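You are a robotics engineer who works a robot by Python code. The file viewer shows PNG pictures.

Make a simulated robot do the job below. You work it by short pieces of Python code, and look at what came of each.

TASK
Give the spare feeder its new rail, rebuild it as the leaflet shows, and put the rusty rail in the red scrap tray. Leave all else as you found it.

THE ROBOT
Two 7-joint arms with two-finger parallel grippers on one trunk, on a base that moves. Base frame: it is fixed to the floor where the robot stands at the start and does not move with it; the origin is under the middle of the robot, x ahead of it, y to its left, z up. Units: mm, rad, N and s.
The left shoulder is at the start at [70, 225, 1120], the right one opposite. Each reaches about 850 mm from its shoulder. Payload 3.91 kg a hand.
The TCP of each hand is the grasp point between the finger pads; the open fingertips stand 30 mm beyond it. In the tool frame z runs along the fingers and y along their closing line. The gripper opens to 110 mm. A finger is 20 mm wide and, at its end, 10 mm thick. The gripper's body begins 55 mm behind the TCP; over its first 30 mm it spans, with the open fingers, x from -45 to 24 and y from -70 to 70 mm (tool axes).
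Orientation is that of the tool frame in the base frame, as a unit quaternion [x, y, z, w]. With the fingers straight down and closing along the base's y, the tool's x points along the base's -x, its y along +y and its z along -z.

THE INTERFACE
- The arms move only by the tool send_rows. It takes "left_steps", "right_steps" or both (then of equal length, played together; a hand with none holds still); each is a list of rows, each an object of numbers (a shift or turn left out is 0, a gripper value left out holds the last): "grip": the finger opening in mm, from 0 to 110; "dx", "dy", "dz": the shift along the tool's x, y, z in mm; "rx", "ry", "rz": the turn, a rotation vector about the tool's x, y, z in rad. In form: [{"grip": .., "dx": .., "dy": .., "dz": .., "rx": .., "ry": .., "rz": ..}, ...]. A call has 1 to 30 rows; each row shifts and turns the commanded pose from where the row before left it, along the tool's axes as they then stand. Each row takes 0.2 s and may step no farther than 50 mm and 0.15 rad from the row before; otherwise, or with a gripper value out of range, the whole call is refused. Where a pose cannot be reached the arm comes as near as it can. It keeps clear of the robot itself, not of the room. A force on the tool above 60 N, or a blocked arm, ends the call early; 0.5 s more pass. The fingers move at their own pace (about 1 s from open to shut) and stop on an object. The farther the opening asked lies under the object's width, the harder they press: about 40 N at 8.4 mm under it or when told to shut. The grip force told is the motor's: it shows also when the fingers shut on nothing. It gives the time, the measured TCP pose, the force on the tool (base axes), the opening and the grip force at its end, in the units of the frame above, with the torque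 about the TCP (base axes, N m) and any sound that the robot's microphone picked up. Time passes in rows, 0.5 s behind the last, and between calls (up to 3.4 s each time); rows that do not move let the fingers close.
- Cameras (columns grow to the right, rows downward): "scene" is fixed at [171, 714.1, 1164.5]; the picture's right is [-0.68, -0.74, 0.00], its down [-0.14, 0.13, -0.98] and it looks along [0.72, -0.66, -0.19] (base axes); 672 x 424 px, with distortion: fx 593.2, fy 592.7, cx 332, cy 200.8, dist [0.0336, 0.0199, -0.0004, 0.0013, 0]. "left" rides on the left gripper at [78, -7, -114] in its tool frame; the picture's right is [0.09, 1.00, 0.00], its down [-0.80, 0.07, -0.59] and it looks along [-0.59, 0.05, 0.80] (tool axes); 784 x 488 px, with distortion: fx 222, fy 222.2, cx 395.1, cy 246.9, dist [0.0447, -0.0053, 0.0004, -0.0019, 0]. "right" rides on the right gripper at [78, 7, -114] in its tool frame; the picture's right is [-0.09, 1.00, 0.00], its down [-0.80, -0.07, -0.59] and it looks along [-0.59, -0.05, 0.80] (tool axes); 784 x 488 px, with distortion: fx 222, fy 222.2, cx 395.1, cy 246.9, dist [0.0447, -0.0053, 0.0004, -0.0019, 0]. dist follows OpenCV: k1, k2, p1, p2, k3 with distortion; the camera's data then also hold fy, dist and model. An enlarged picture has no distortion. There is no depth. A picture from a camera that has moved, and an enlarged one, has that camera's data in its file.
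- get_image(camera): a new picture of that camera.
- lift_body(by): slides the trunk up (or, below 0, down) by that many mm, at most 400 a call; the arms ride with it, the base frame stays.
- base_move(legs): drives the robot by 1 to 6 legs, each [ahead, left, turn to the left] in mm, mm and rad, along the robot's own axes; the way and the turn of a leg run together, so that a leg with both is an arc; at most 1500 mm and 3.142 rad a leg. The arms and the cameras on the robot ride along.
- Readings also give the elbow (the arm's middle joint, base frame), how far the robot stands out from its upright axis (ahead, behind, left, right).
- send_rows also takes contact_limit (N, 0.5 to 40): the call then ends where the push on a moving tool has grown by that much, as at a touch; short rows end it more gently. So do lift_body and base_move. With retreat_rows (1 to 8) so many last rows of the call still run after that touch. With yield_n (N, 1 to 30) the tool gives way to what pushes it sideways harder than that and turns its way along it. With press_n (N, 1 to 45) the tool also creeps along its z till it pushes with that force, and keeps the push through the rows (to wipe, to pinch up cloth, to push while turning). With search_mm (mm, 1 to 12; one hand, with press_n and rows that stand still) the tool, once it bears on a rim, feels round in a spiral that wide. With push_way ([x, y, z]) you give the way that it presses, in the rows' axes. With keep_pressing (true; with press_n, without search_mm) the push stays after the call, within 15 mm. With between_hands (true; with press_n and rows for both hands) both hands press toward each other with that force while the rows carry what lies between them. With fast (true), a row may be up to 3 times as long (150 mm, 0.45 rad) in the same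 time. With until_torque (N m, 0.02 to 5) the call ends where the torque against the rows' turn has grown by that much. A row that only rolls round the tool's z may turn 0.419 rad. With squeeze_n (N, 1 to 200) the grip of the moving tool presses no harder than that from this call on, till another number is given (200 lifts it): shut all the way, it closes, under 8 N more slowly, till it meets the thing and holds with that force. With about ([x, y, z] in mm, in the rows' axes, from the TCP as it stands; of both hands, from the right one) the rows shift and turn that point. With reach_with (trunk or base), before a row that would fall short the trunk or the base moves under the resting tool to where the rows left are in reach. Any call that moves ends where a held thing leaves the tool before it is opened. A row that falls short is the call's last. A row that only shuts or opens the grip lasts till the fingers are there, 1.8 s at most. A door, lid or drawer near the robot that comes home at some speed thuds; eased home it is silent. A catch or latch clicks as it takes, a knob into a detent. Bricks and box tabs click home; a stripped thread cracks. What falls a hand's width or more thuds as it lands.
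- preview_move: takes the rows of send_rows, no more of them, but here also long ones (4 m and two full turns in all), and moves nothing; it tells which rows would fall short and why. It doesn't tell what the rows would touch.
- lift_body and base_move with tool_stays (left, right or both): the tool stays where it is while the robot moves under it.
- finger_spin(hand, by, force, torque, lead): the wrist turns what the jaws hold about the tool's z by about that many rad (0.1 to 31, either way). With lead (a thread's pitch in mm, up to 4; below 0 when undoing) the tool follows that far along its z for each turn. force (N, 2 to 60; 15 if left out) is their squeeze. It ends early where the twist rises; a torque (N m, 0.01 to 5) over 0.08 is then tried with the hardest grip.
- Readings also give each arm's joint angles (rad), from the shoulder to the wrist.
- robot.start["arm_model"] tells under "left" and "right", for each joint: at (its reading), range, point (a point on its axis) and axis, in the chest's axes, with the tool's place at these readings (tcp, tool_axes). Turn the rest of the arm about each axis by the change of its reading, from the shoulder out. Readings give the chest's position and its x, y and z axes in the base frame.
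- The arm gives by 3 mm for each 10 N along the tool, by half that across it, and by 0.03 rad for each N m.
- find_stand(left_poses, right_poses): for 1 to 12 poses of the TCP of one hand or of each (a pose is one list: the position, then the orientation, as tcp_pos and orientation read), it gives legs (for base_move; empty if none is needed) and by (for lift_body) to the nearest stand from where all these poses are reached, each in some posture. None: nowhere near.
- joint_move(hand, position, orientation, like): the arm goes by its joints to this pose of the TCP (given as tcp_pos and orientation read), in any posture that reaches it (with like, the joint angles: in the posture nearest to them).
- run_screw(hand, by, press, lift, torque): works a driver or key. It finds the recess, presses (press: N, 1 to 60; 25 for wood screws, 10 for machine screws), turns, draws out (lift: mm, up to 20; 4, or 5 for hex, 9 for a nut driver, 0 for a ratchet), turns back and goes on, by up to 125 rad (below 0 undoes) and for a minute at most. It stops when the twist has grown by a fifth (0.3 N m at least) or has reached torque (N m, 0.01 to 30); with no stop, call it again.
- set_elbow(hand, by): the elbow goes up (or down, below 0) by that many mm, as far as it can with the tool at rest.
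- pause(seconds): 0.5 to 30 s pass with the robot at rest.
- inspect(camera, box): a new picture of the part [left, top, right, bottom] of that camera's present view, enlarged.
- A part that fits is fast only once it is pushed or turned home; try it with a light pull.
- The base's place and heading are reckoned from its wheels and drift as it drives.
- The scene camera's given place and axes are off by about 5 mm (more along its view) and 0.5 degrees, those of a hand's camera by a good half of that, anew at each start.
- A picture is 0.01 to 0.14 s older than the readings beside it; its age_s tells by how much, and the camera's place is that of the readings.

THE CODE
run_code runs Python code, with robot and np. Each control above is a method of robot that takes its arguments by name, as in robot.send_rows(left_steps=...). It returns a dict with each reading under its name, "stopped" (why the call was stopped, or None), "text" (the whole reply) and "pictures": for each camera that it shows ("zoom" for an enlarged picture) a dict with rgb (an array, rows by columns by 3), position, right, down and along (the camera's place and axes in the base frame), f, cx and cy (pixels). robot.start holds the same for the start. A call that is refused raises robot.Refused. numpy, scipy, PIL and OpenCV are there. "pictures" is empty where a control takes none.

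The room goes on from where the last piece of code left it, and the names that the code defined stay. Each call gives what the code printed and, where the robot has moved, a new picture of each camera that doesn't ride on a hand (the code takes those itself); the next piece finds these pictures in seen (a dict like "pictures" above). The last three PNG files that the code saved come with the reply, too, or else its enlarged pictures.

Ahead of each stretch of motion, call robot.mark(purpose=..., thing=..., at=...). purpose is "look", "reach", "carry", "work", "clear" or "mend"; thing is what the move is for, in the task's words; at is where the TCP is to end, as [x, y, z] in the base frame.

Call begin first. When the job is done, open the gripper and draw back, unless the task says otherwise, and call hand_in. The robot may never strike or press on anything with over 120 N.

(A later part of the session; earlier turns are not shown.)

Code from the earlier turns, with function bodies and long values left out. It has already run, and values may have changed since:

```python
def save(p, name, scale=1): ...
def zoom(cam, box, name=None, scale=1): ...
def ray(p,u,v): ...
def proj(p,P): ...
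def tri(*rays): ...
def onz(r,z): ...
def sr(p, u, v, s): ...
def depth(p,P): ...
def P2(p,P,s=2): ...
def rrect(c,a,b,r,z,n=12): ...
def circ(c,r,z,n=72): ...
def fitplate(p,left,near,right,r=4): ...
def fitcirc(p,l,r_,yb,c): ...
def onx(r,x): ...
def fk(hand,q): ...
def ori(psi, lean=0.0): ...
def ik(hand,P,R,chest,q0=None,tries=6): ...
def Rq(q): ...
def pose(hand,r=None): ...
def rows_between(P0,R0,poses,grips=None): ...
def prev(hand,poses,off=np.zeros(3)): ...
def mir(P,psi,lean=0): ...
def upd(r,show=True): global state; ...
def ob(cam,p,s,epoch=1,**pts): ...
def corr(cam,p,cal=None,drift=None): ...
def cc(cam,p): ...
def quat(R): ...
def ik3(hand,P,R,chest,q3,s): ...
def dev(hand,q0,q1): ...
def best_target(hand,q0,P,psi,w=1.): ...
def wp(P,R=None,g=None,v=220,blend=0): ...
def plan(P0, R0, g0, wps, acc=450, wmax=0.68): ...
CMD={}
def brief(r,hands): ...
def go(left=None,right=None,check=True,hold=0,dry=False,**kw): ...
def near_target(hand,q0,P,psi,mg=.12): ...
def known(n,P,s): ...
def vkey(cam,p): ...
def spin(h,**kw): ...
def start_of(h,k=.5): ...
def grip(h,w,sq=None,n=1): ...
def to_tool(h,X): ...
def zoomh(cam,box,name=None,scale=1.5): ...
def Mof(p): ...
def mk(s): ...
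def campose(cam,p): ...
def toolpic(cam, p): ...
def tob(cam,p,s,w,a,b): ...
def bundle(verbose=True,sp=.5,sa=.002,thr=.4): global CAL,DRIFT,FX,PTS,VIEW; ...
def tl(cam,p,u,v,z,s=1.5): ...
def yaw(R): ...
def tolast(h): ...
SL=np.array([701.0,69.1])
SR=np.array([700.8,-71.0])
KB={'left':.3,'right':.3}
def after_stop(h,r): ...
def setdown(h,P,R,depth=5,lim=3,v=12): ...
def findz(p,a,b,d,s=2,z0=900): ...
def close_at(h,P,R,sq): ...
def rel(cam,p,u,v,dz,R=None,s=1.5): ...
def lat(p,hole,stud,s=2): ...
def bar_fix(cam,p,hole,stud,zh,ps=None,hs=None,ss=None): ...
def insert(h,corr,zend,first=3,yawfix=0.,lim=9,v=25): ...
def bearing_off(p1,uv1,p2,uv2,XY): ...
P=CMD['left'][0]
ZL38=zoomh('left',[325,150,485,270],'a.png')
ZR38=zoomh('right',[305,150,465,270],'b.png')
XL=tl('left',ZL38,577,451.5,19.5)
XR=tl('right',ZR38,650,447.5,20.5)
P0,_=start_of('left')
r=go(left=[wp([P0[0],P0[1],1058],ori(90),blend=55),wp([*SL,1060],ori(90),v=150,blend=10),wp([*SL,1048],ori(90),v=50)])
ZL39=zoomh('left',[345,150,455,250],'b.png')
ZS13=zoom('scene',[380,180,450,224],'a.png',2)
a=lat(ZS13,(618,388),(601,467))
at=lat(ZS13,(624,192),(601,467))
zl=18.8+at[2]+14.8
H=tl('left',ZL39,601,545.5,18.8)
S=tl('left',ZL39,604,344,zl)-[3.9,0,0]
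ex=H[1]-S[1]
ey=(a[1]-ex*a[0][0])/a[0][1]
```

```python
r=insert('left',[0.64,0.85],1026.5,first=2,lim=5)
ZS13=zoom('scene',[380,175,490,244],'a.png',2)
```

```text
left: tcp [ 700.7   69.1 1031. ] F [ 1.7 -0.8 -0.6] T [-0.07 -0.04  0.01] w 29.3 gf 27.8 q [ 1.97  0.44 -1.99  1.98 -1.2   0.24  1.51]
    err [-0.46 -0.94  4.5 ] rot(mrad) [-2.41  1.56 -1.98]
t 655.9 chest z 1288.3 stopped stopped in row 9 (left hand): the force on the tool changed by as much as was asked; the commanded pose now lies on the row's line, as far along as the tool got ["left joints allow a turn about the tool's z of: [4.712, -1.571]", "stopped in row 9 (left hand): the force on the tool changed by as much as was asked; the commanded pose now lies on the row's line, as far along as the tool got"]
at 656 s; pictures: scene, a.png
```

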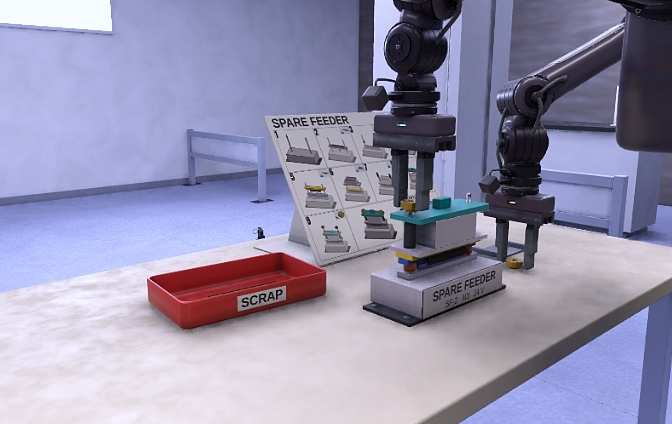

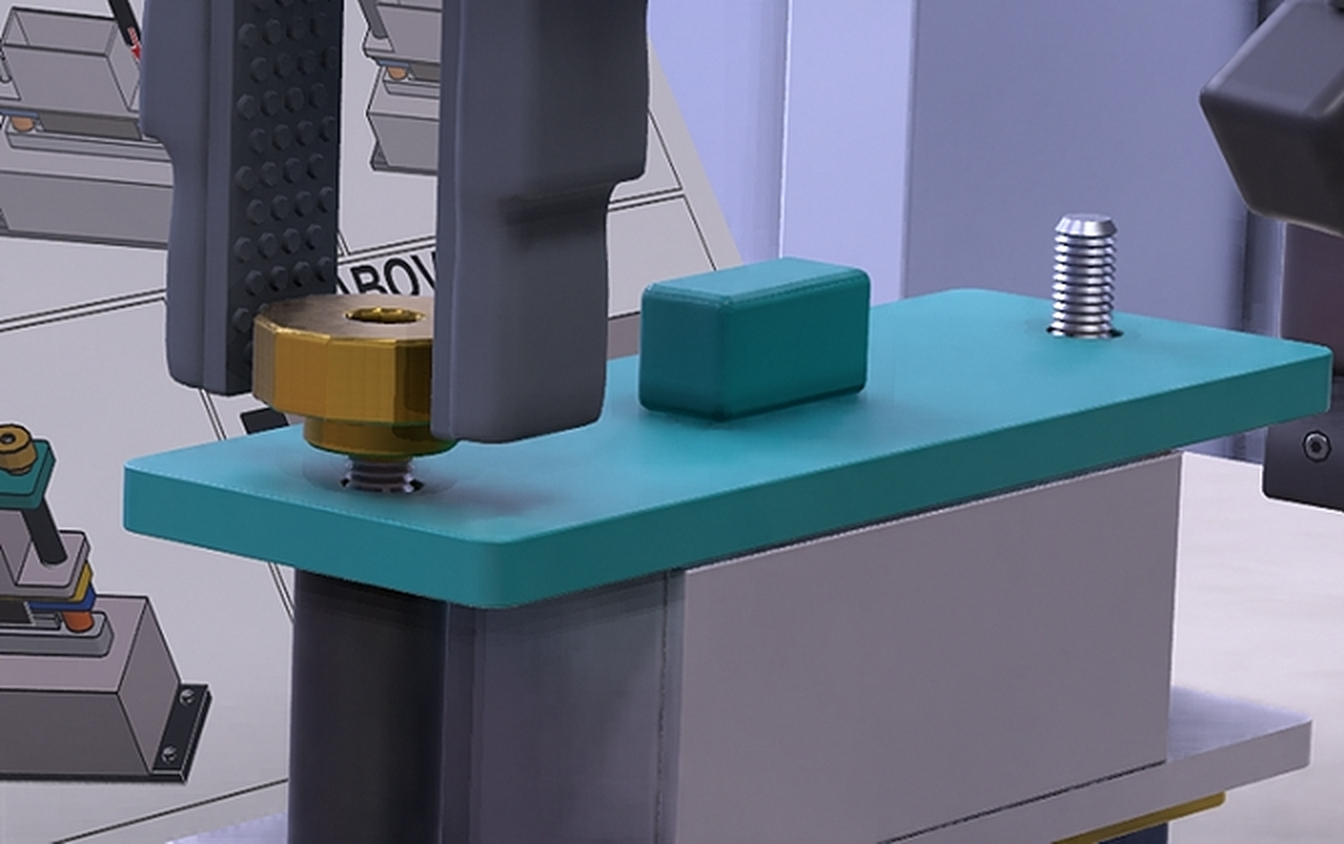

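```python
robot.mark(purpose='work',thing='left thumb nut of the spare feeder',at=[701,69.2,1026])
r=spin('left',by=29,force=30,torque=0.6,lead=1.25)
ZS13=zoom('scene',[380,175,490,244],'a.png',2)
```

```text
left: tcp [ 702.    68.  1027.3] F [0.3 0.1 0.5] T [0.01 0.03 0.  ] w 45.1 gf 0.0 q [ 1.76  0.48 -1.78  1.93 -1.4   0.12 -2.92]
t 719.1 chest z 1290.4 stopped None ['left_mean force: [-0.55, 0.15, -0.38]', 'right_mean force: [0.17, 0.22, 0.21]', 'fingers rolled: 20.071', 'strokes: 7']
at 719 s; pictures: scene, a.png
```

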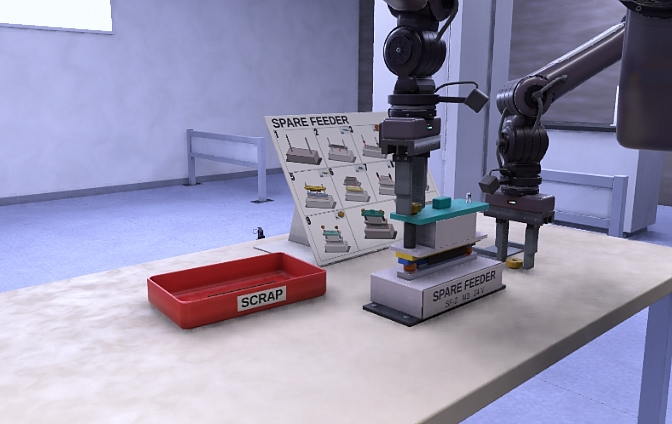

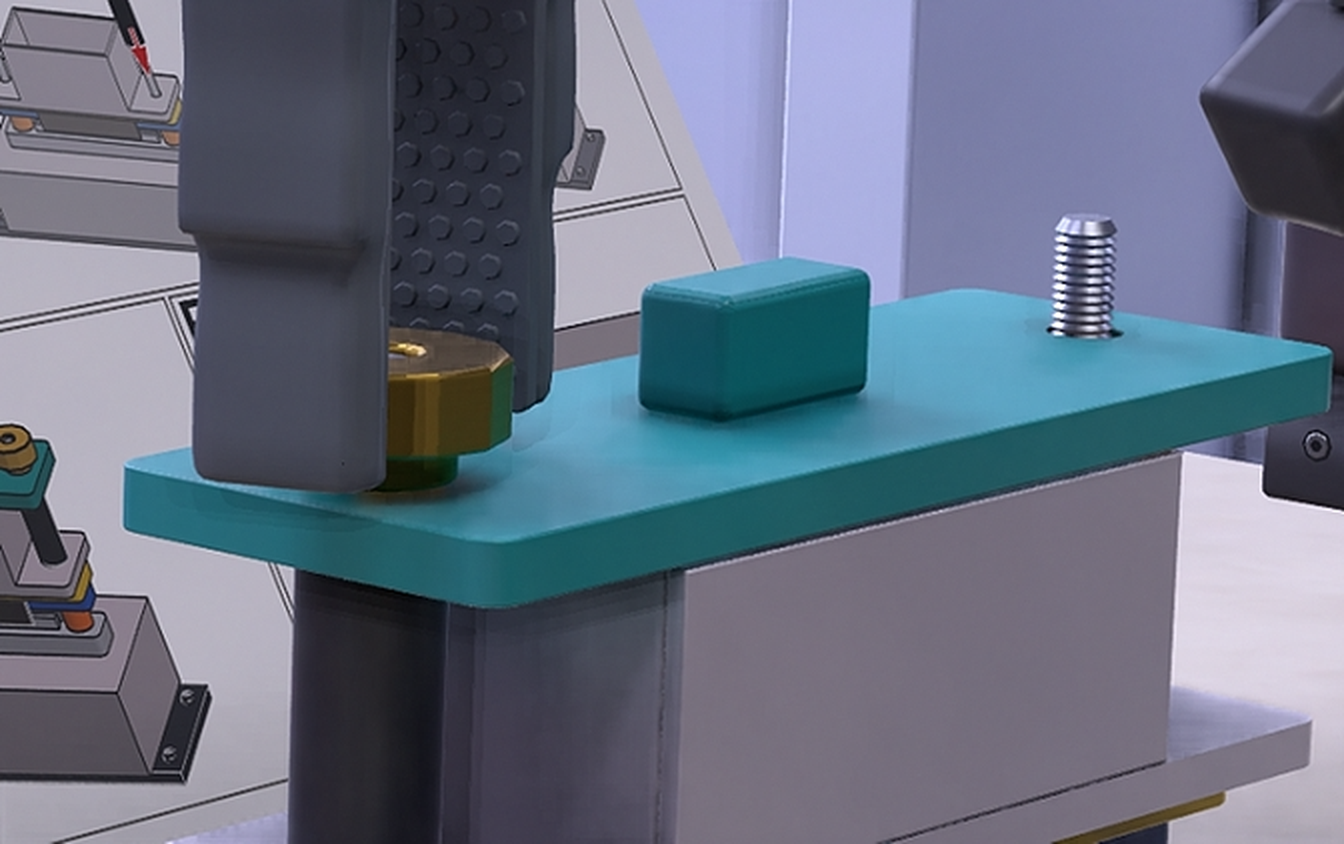

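```python
r=spin('left',by=8,force=30,torque=0.6,lead=1.25)
ZS13=zoom('scene',[380,175,490,244],'a.png',2)
ZL40=zoomh('left',[325,150,485,270],'b.png')
```

```text
left: tcp [ 700.8   68.3 1026. ] F [-0.6 -0.3 -0.6] T [ 0.01 -0.01  0.02] w 45.8 gf 0.1 q [ 1.69  0.49 -1.7   1.92 -1.47  0.08  0.05]
t 765.2 chest z 1290.4 stopped it turns too hard, or the strokes slip, at about 0.46 N m ['left_mean force: [-0.3, -0.16, -0.4]', 'right_mean force: [0.07, 0.05, -0.12]', 'fingers rolled: 6.109', 'strokes: 5', 'stopped: it turns too hard, or the strokes slip, at about 0.46 N m']
at 765 s; pictures: scene, a.png, b.png
```

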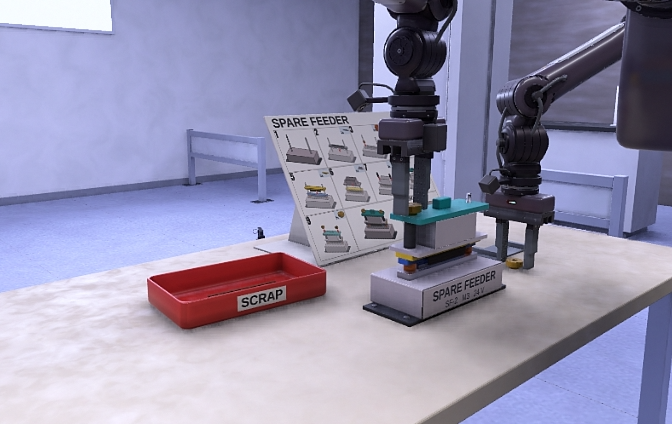

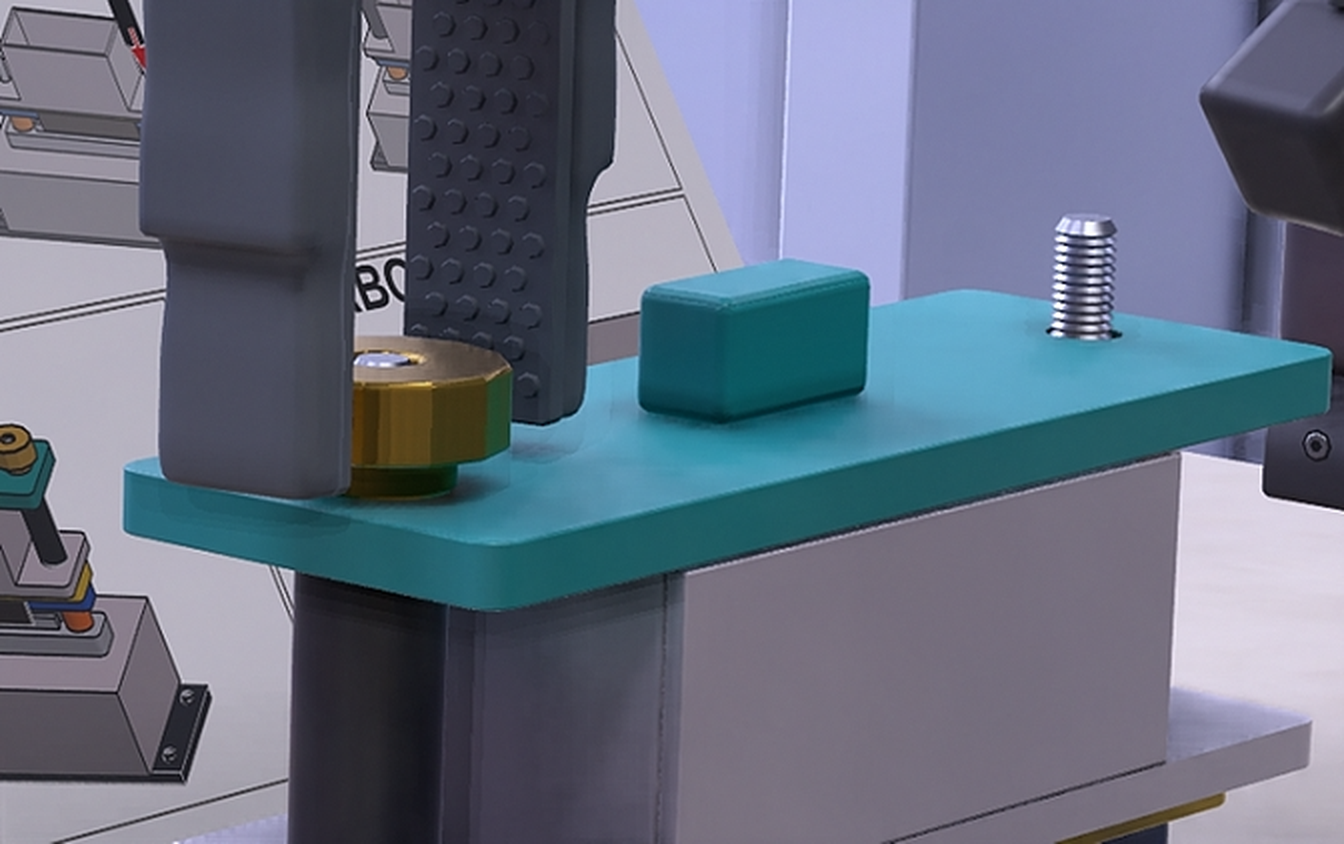

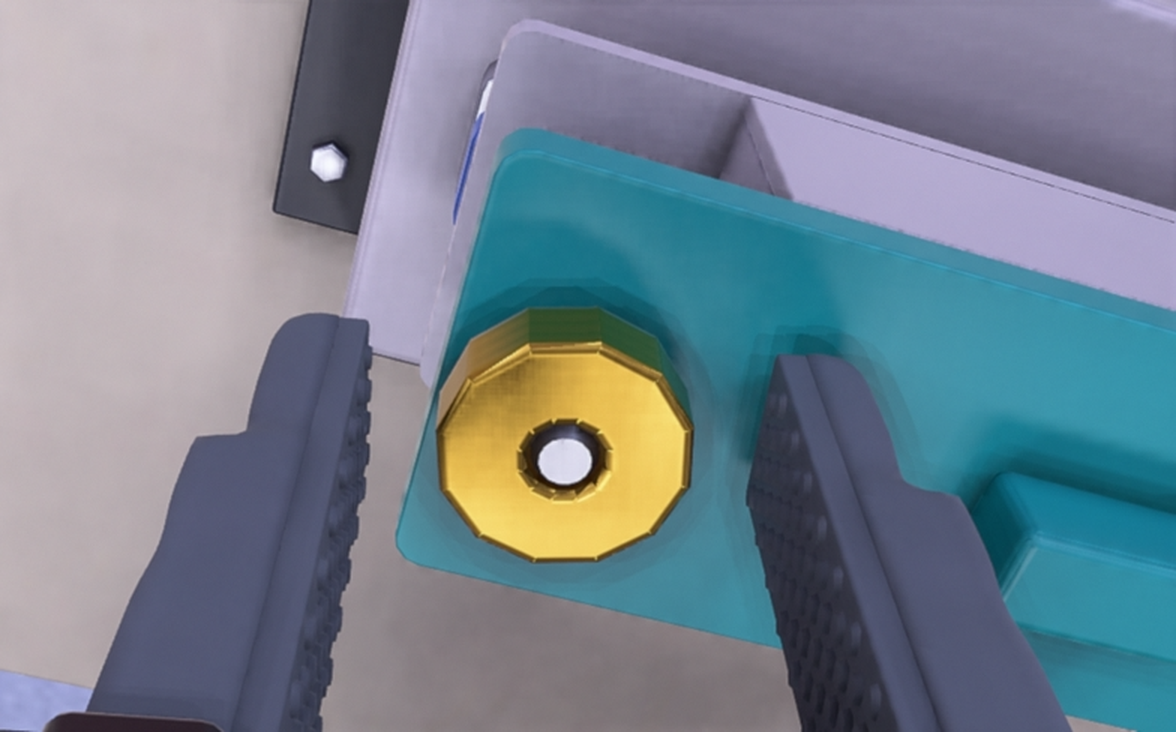

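```python
print(pose('left')); print(pose('right')); print(CMD.keys()); print(XR)
```

```text
(array([ 700.8,   68.3, 1026. ]), array([[ 0.98,  0.19, -0.01],
       [ 0.19, -0.98,  0.  ],
       [-0.01, -0.  , -1.  ]]))
(array([ 704.2, -229.9,  884.9]), array([[-0.,  1., -0.],
       [ 1.,  0.,  0.],
       [ 0.,  0., -1.]]))
dict_keys(['right'])
[-0.39  1.29 20.5 ]
at 765 s; pictures: none, as the robot has not moved
```

```python
P0,R0=start_of('left')
robot.mark(purpose='clear',thing='left thumb nut',at=[660,240,1090])
r=go(left=[wp(P0+[0,0,42],R0,v=150,blend=12),wp([660,240,1090],ori(70),g=60,v=240)])
zh=zoomh('right',[300,120,480,290],'rh.png')
p=zoom('scene',[380,150,620,300],'sc.png',1)
print(pose('right'))
```

```text
left: tcp [ 660.6  241.7 1090.1] F [ 0.7  0.1 -0.7] T [ 0.02  0.01 -0.01] w 59.7 gf 0.0 q [ 2.3   1.05 -2.15  2.27 -1.4   0.31  0.79]
    err [0.6 1.7 0.1] rot(mrad) [-2.79  0.49 -6.34]
t 768.1 chest z 1288.6 stopped None ["left joints allow a turn about the tool's z of: [3.84, -2.094]"]
(array([ 705.1, -229.2,  886.1]), array([[-0.,  1., -0.],
       [ 1.,  0.,  0.],
       [ 0.,  0., -1.]]))
at 768 s; pictures: scene, rh.png, sc.png
```

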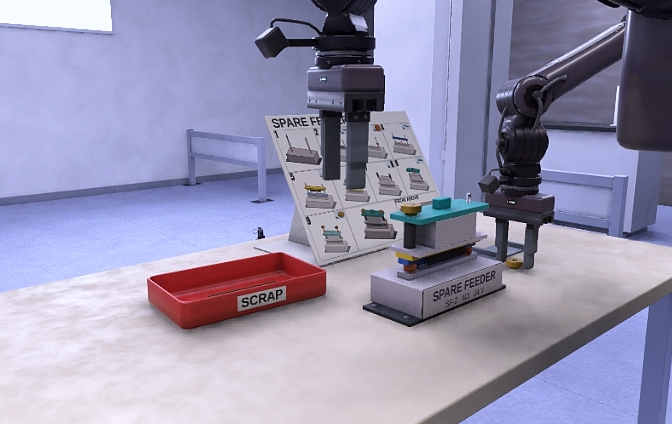

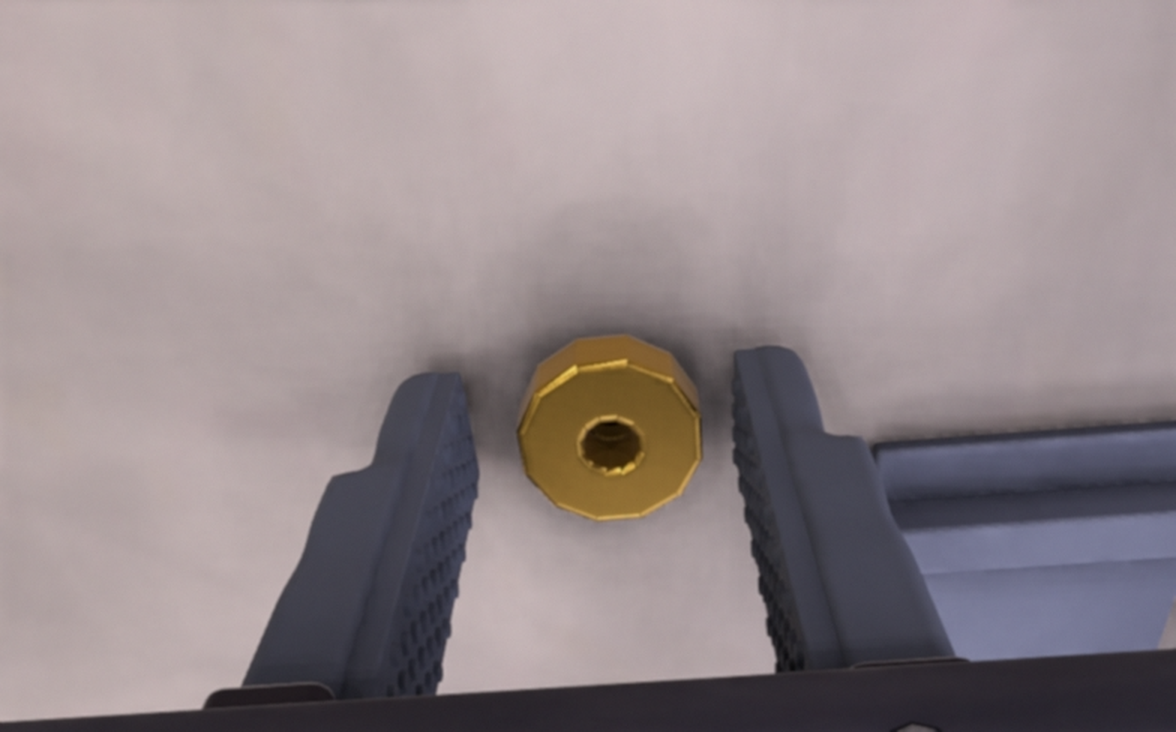

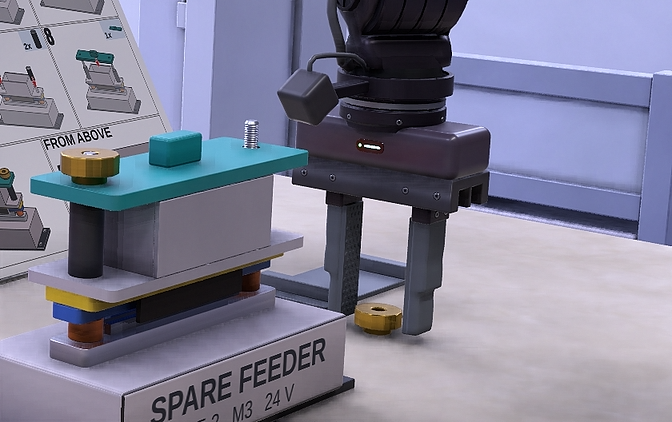

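```python
X=tl('right',zh,611,444,20.5); print('nut in tool',X)
P0,_=start_of('right'); print(P0, CMD['right'][0])
tgt=P0+[X[1],X[0],-1.0]
robot.mark(purpose='reach',thing='right thumb nut',at=list(tgt))
r=close_at('right',tgt,ori(90),30)
print(r['text'][:600])
zh2=zoomh('right',[300,120,480,290],'rh.png')
```

```text
nut in tool [-0.42  1.38 20.5 ]
[ 705.45 -229.34  884.63] [ 705.6 -229.4  884. ]
right: tcp [ 705.6 -228.1  885.8] F [ 0.2  1.  -0.2] T [0.   0.03 0.02] w 28.8 gf 27.1 q [ 1.64  0.84 -2.15  1.88 -1.05 -0.11 -2.15]
    err [-1.23  1.66  2.17] rot(mrad) [2.83 2.83 0.  ]
t 769.4 chest z 1288.6 stopped None ["right joints allow a turn about the tool's z of: [5.236, -0.873]"]
time_s: 769.4
left_tcp_pos: [660.2, 242.1, 1089.6]
left_orientation: [0.821, 0.57, -0.001, 0.001]
left_wrist_force: [0.3, -0.6, -0.3]
left_ft_torque: [0.01, -0.04, -0.03]
left_gripper_width: 59.7
left_grip_force: 0.0
left_joint angles: [2.304, 1.054, -2.152, 2.274, -1.405, 0.305, 0.792]
left_elbow: [487.2, 478.4, 1393.3]
right_tcp_pos: [705.6, -228.1, 885.8]
right_orientation: [0.707, 0.707, 0.0, -0.002]
right_wrist_force: [0.2, 1.0, -0.2]
right_ft_torque: [0.0, 0.03, 0.02]
right_gripper_width: 28.8
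right_grip_force: 27.1
right_joint angles: [1.639, 0.841, -2.149, 1.88, -1.052, -0.108, -2.15]
at 769 s; pictures: scene, rh.png
```

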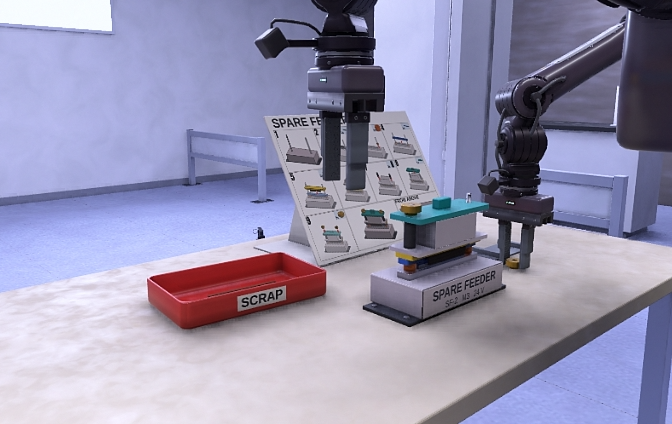

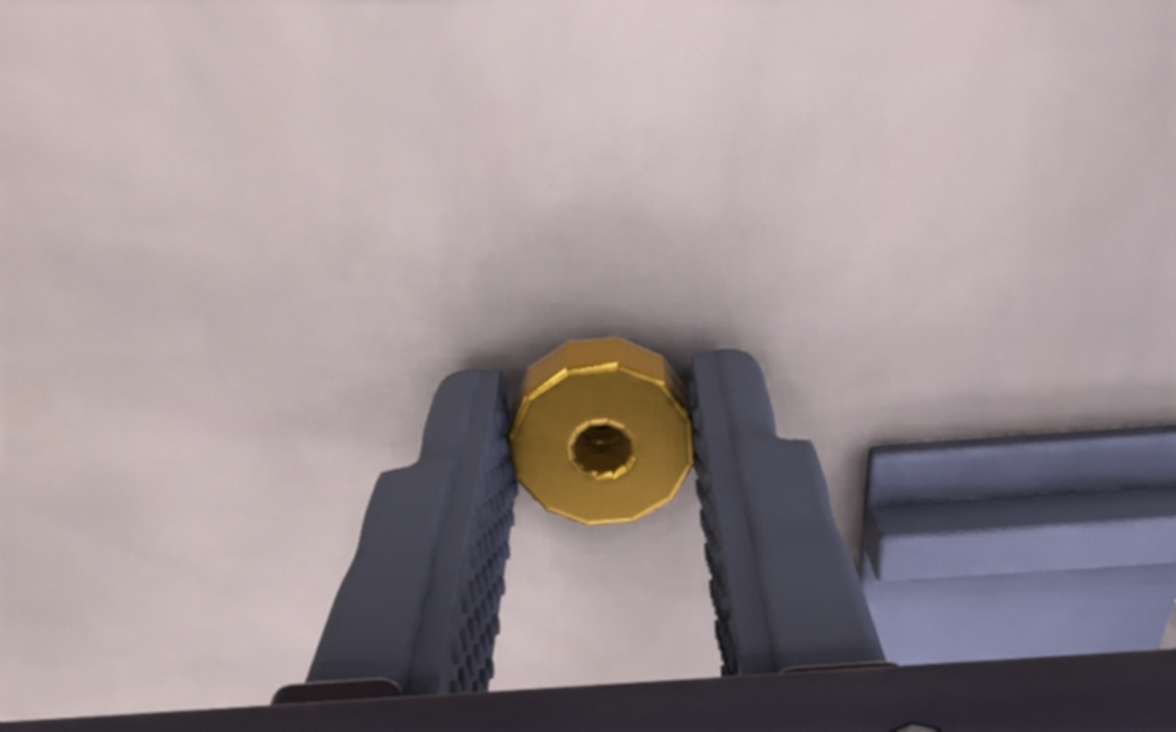

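```python
Xn=tl('right',zh2,602,449,19.7); print(Xn)
P0,_=start_of('right')
H=np.array([SR[0]-Xn[1],SR[1]-Xn[0],1048.])
robot.mark(purpose='carry',thing='right thumb nut',at=[H[0],H[1],1031])
r=go(right=[wp([P0[0],P0[1]+2,1062],ori(90),v=220,blend=35),wp([H[0],H[1],1058],ori(90),v=180,blend=6),wp(H,ori(90),v=50)])
zh3=zoomh('right',[335,150,445,250],'rh.png')
ps=zoom('scene',[440,170,510,214],'sc.png',2)
```

```text
[-0.73 -0.07 19.7 ]
right: tcp [ 697.7  -69.7 1048.8] F [ 0.8 -0.1 -0.2] T [ 0.01 -0.01 -0.03] w 28.8 gf 27.6 q [ 2.01  0.43 -1.98  1.99 -1.2   0.27 -1.62]
    err [-3.17  0.57  0.8 ] rot(mrad) [ 2.83  0.   -1.41]
t 772.7 chest z 1290.5 stopped None ["right joints allow a turn about the tool's z of: [4.712, -1.571]"]
at 773 s; pictures: scene, rh.png, sc.png
```

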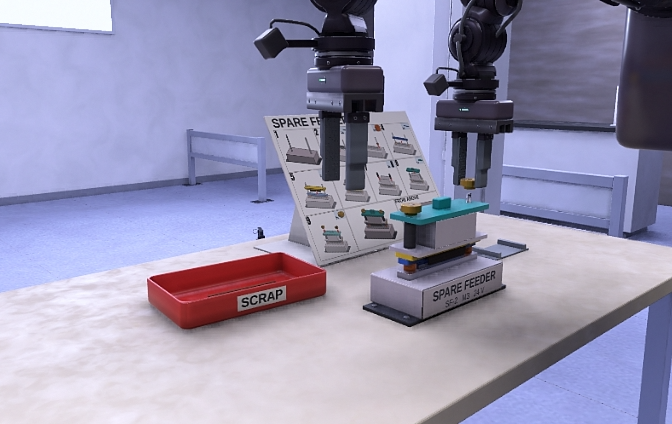

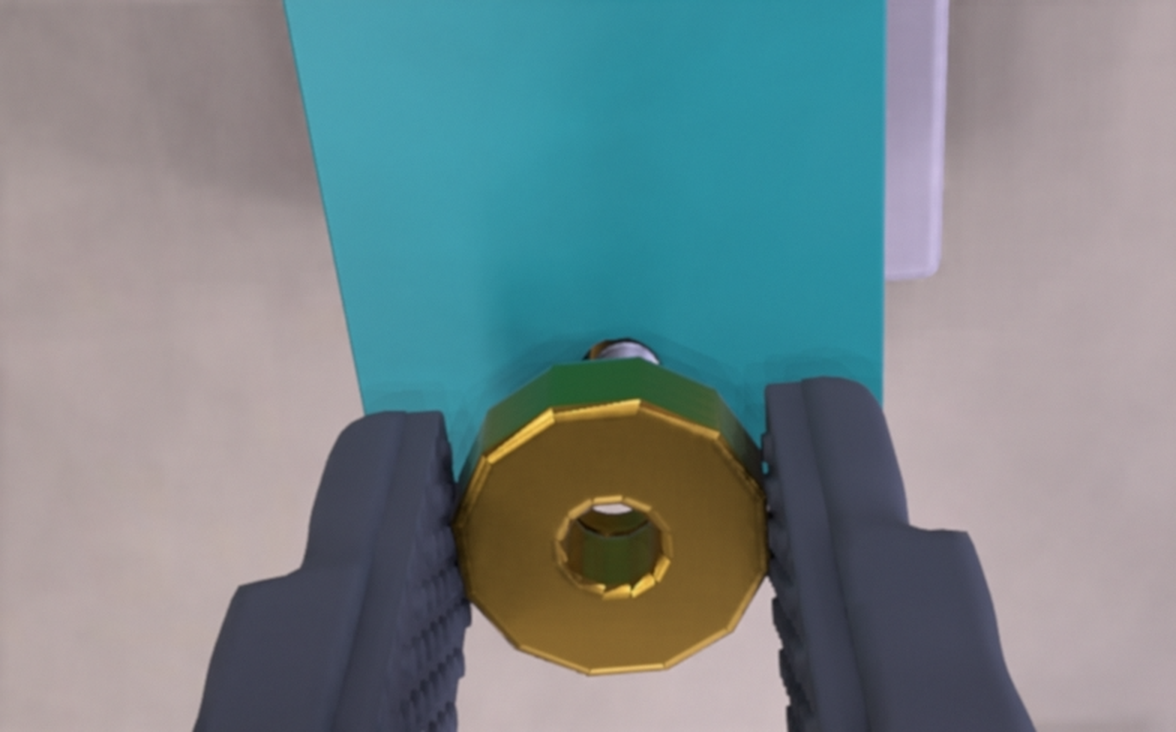

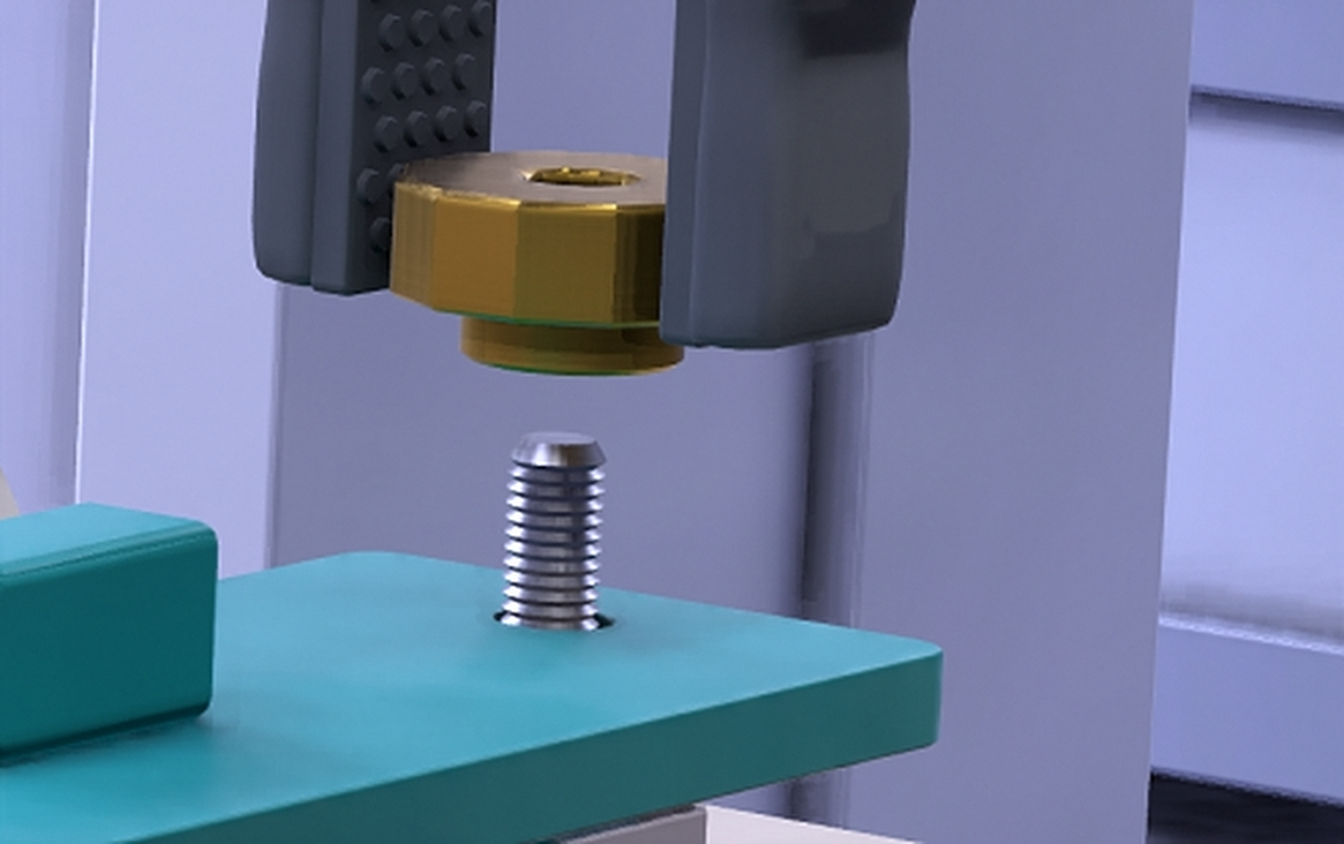

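```python
Hn=tl('right',zh3,613,547,19.7); print('hole',Hn)
zl=1048.3-992.6
for u,v in((622,372),(628,374),(622,339)):
    print(u,v,tl('right',zh3,u,v,zl))
print(lat(ps,(584,177),(559,440)))
print(lat(ps,(573,355),(559,440)))
print(pose('right'), start_of('right')[0], KB)
```

```text
hole [-0.82 -0.07 19.7 ]
622 372 [-0.08  0.91 55.7 ]
628 374 [-0.37  1.55 55.7 ]
622 339 [ 3.76  1.25 55.7 ]
(array([-0.83, -0.56]), 1.04952600018598, 21.817089604803186)
(array([-0.83, -0.56]), 0.8116466661343636, 7.091932608654361)
(array([ 697.7,  -69.7, 1048.8]), array([[ 0.,  1.,  0.],
       [ 1., -0.,  0.],
       [ 0., -0., -1.]])) [ 699.92  -70.1  1048.24] {'left': 0.3, 'right': 0.3}
at 773 s; pictures: none, as the robot has not moved
```

```python
r=insert('right',[1.1,0.2],1026.5,first=2,lim=5)
print(r['stopped'])
zh4=zoomh('right',[335,150,445,250],'rh.png')
ps=zoom('scene',[440,170,510,214],'sc.png',2)
```

```text
right: tcp [ 700.1  -70.  1032.3] F [-1.  -0.4 -0.8] T [-0.03  0.    0.01] w 28.8 gf 27.4 q [ 1.98  0.42 -2.    1.97 -1.19  0.24 -1.62]
    err [-0.92 -0.1   5.8 ] rot(mrad) [ 1.98 -0.   -0.99]
t 775.1 chest z 1290.4 stopped stopped in row 9 (right hand): the force on the tool changed by as much as was asked; the commanded pose now lies on the row's line, as far along as the tool got ["right joints allow a turn about the tool's z of: [4.712, -1.571]", "stopped in row 9 (right hand): the force on the tool changed by as much as was asked; the commanded pose now lies on the row's line, as far along as the tool got"]
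stopped in row 9 (right hand): the force on the tool changed by as much as was asked; the commanded pose now lies on the row's line, as far along as the tool got
at 775 s; pictures: scene, rh.png, sc.png
```

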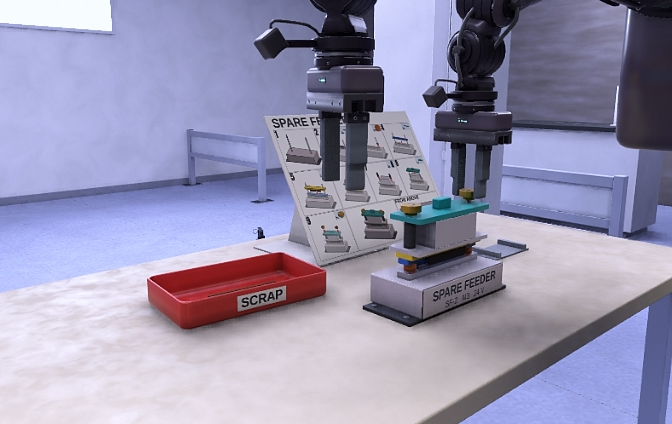

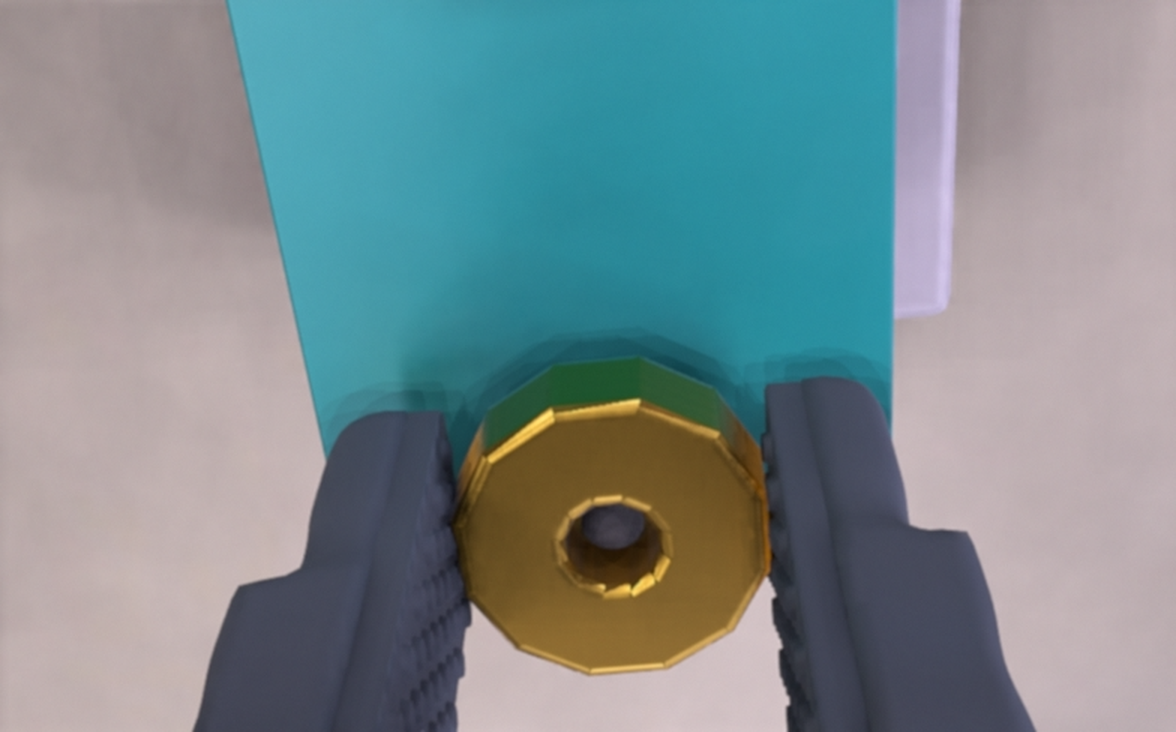

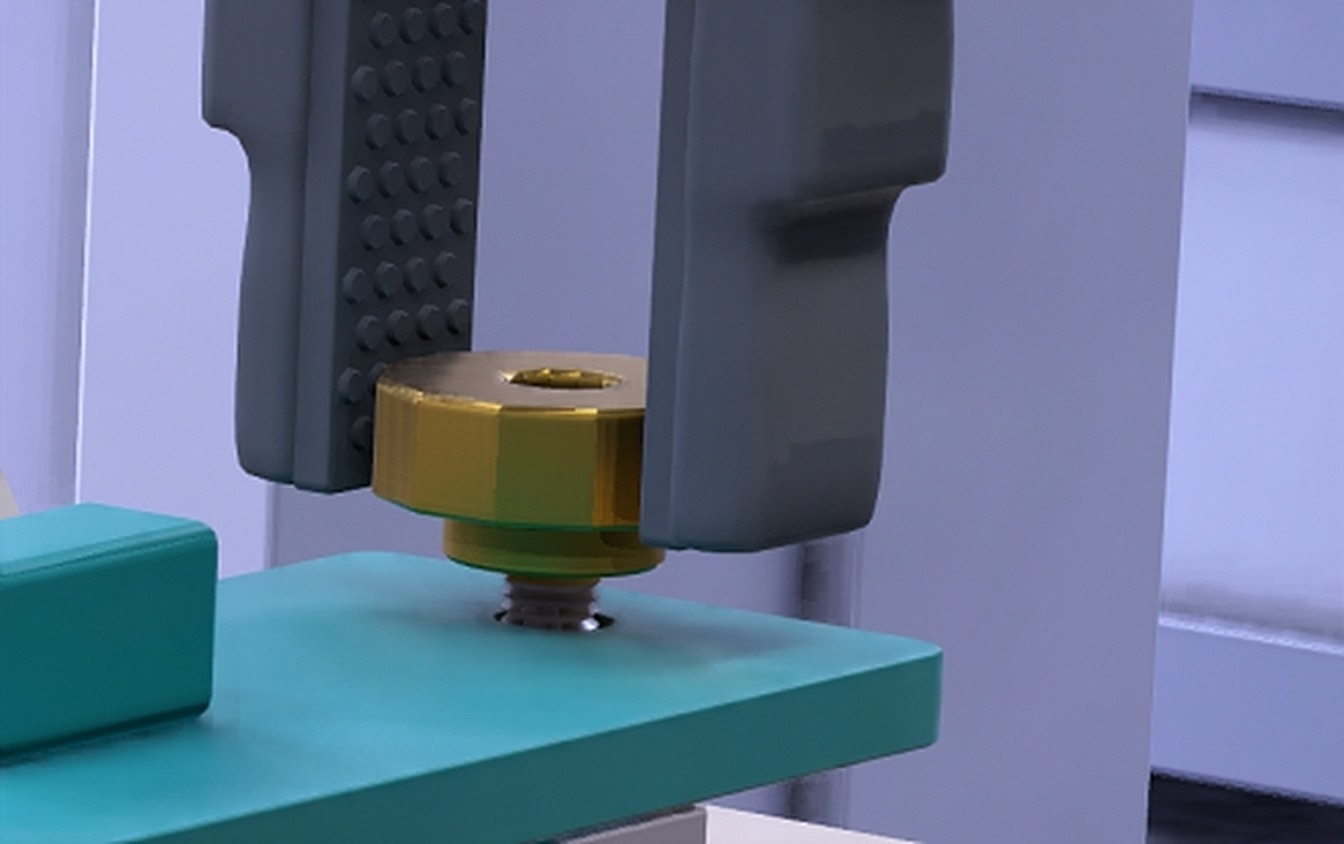

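```python
robot.mark(purpose='work',thing='right thumb nut',at=[700.8,-70.3,1027])
r=spin('right',by=29,force=30,torque=0.6,lead=1.25)
print(r['text'][-700:])
ps=zoom('scene',[440,170,510,214],'sc.png',2)
zh4=zoomh('right',[335,150,445,250],'rh.png')
```

```text
right: tcp [ 701.2  -71.7 1026.6] F [-0.3  0.2 -0.7] T [-0.01  0.01 -0.01] w 44.8 gf 0.0 q [ 1.7   0.48 -1.71  1.93 -1.46  0.08  2.66]
t 835.3 chest z 1289.3 stopped None ['left_mean force: [-0.2, 0.0, -0.22]', 'right_mean force: [-0.14, 0.48, -0.62]', 'fingers rolled: 20.071', 'strokes: 7']
-1.403, 0.304, 0.792]
left_elbow: [490.5, 473.5, 1389.8]
right_tcp_pos: [701.2, -71.7, 1026.6]
right_orientation: [-0.175, 0.985, -0.001, -0.001]
right_wrist_force: [-0.3, 0.2, -0.7]
right_mean force: [-0.14, 0.48, -0.62]
right_ft_torque: [-0.01, 0.01, -0.01]
right_gripper_width: 44.8
right_grip_force: 0.0
right_joint angles: [1.702, 0.478, -1.71, 1.927, -1.461, 0.08, 2.658]
right_elbow: [629.7, -345.4, 1324.5]
trunk travel left (down, up): [-786.0, 154.0]
robot x, y, heading: [291.6, -1.4, -0.008]
stands out: [460.0, 265.0, 552.0, 408.0]
chest position: [292.5, 1.5, 1289.3]
chest axes: [[1.0, -0.0033, -0.0038], [0.0033, 1.0, -0.0008], [0.0038, 0.0008, 1.0]]
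fingers rolled: 20.071
strokes: 7
at 835 s; pictures: scene, sc.png, rh.png
```

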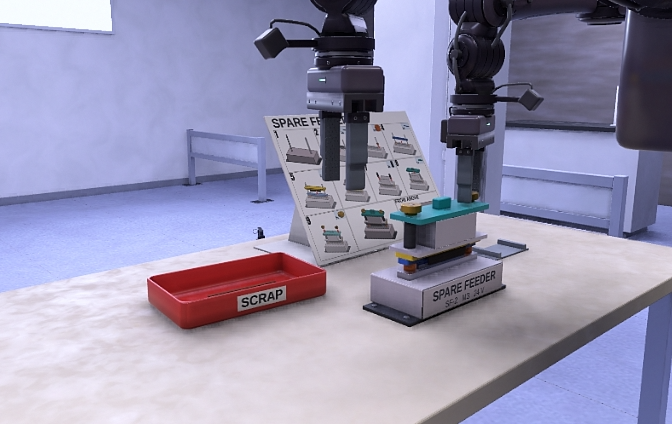

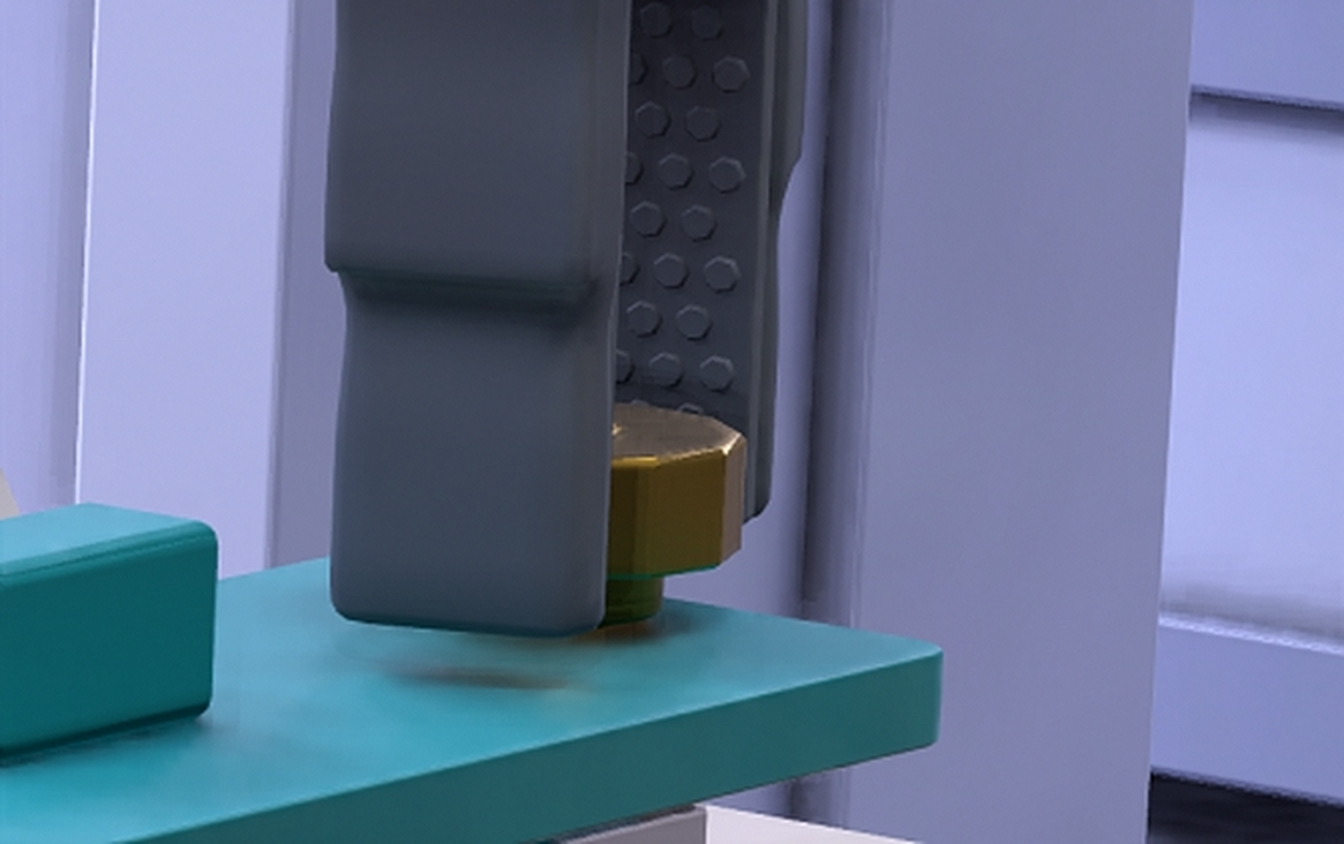

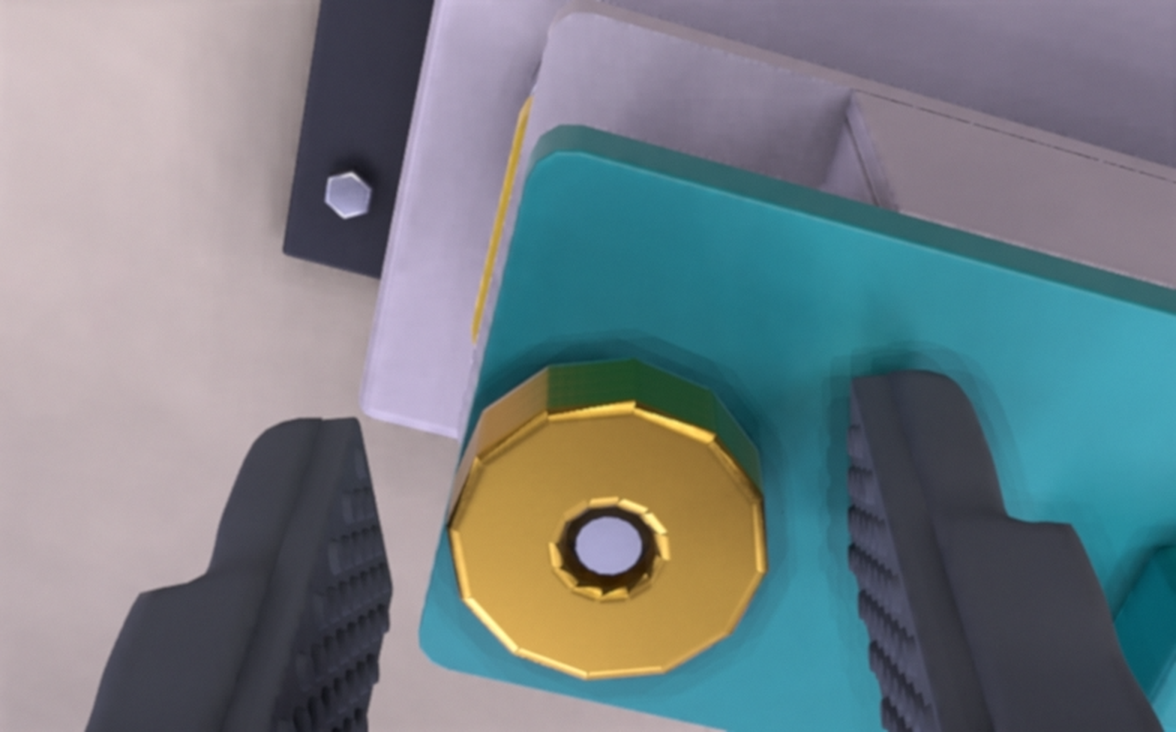

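```python
r=spin('right',by=8,force=30,torque=0.6,lead=1.25)
print(r['text'][-400:])
ps=zoom('scene',[440,170,510,214],'sc.png',2)
zh4=zoomh('right',[335,150,445,250],'rh.png')
```

```text
right: tcp [ 700.1  -71.6 1025.7] F [ 0.6  0.5 -0.4] T [-0.03 -0.02 -0.06] w 45.0 gf 0.0 q [ 1.71  0.48 -1.72  1.93 -1.46  0.09  1.24]
t 872.3 chest z 1288.3 stopped None ['left_mean force: [-0.02, 0.05, 0.09]', 'right_mean force: [-0.12, -0.59, 0.33]', 'fingers rolled: 7.994', 'strokes: 4']
e: 0.0
right_joint angles: [1.712, 0.476, -1.719, 1.925, -1.459, 0.087, 1.236]
right_elbow: [628.0, -346.9, 1324.0]
trunk travel left (down, up): [-785.0, 155.0]
robot x, y, heading: [291.6, -1.4, -0.008]
stands out: [472.0, 265.0, 552.0, 408.0]
chest position: [293.5, 0.9, 1288.3]
chest axes: [[1.0, -0.0033, -0.0038], [0.0033, 1.0, -0.0009], [0.0038, 0.0009, 1.0]]
fingers rolled: 7.994
strokes: 4
at 872 s; pictures: scene, sc.png, rh.png
```

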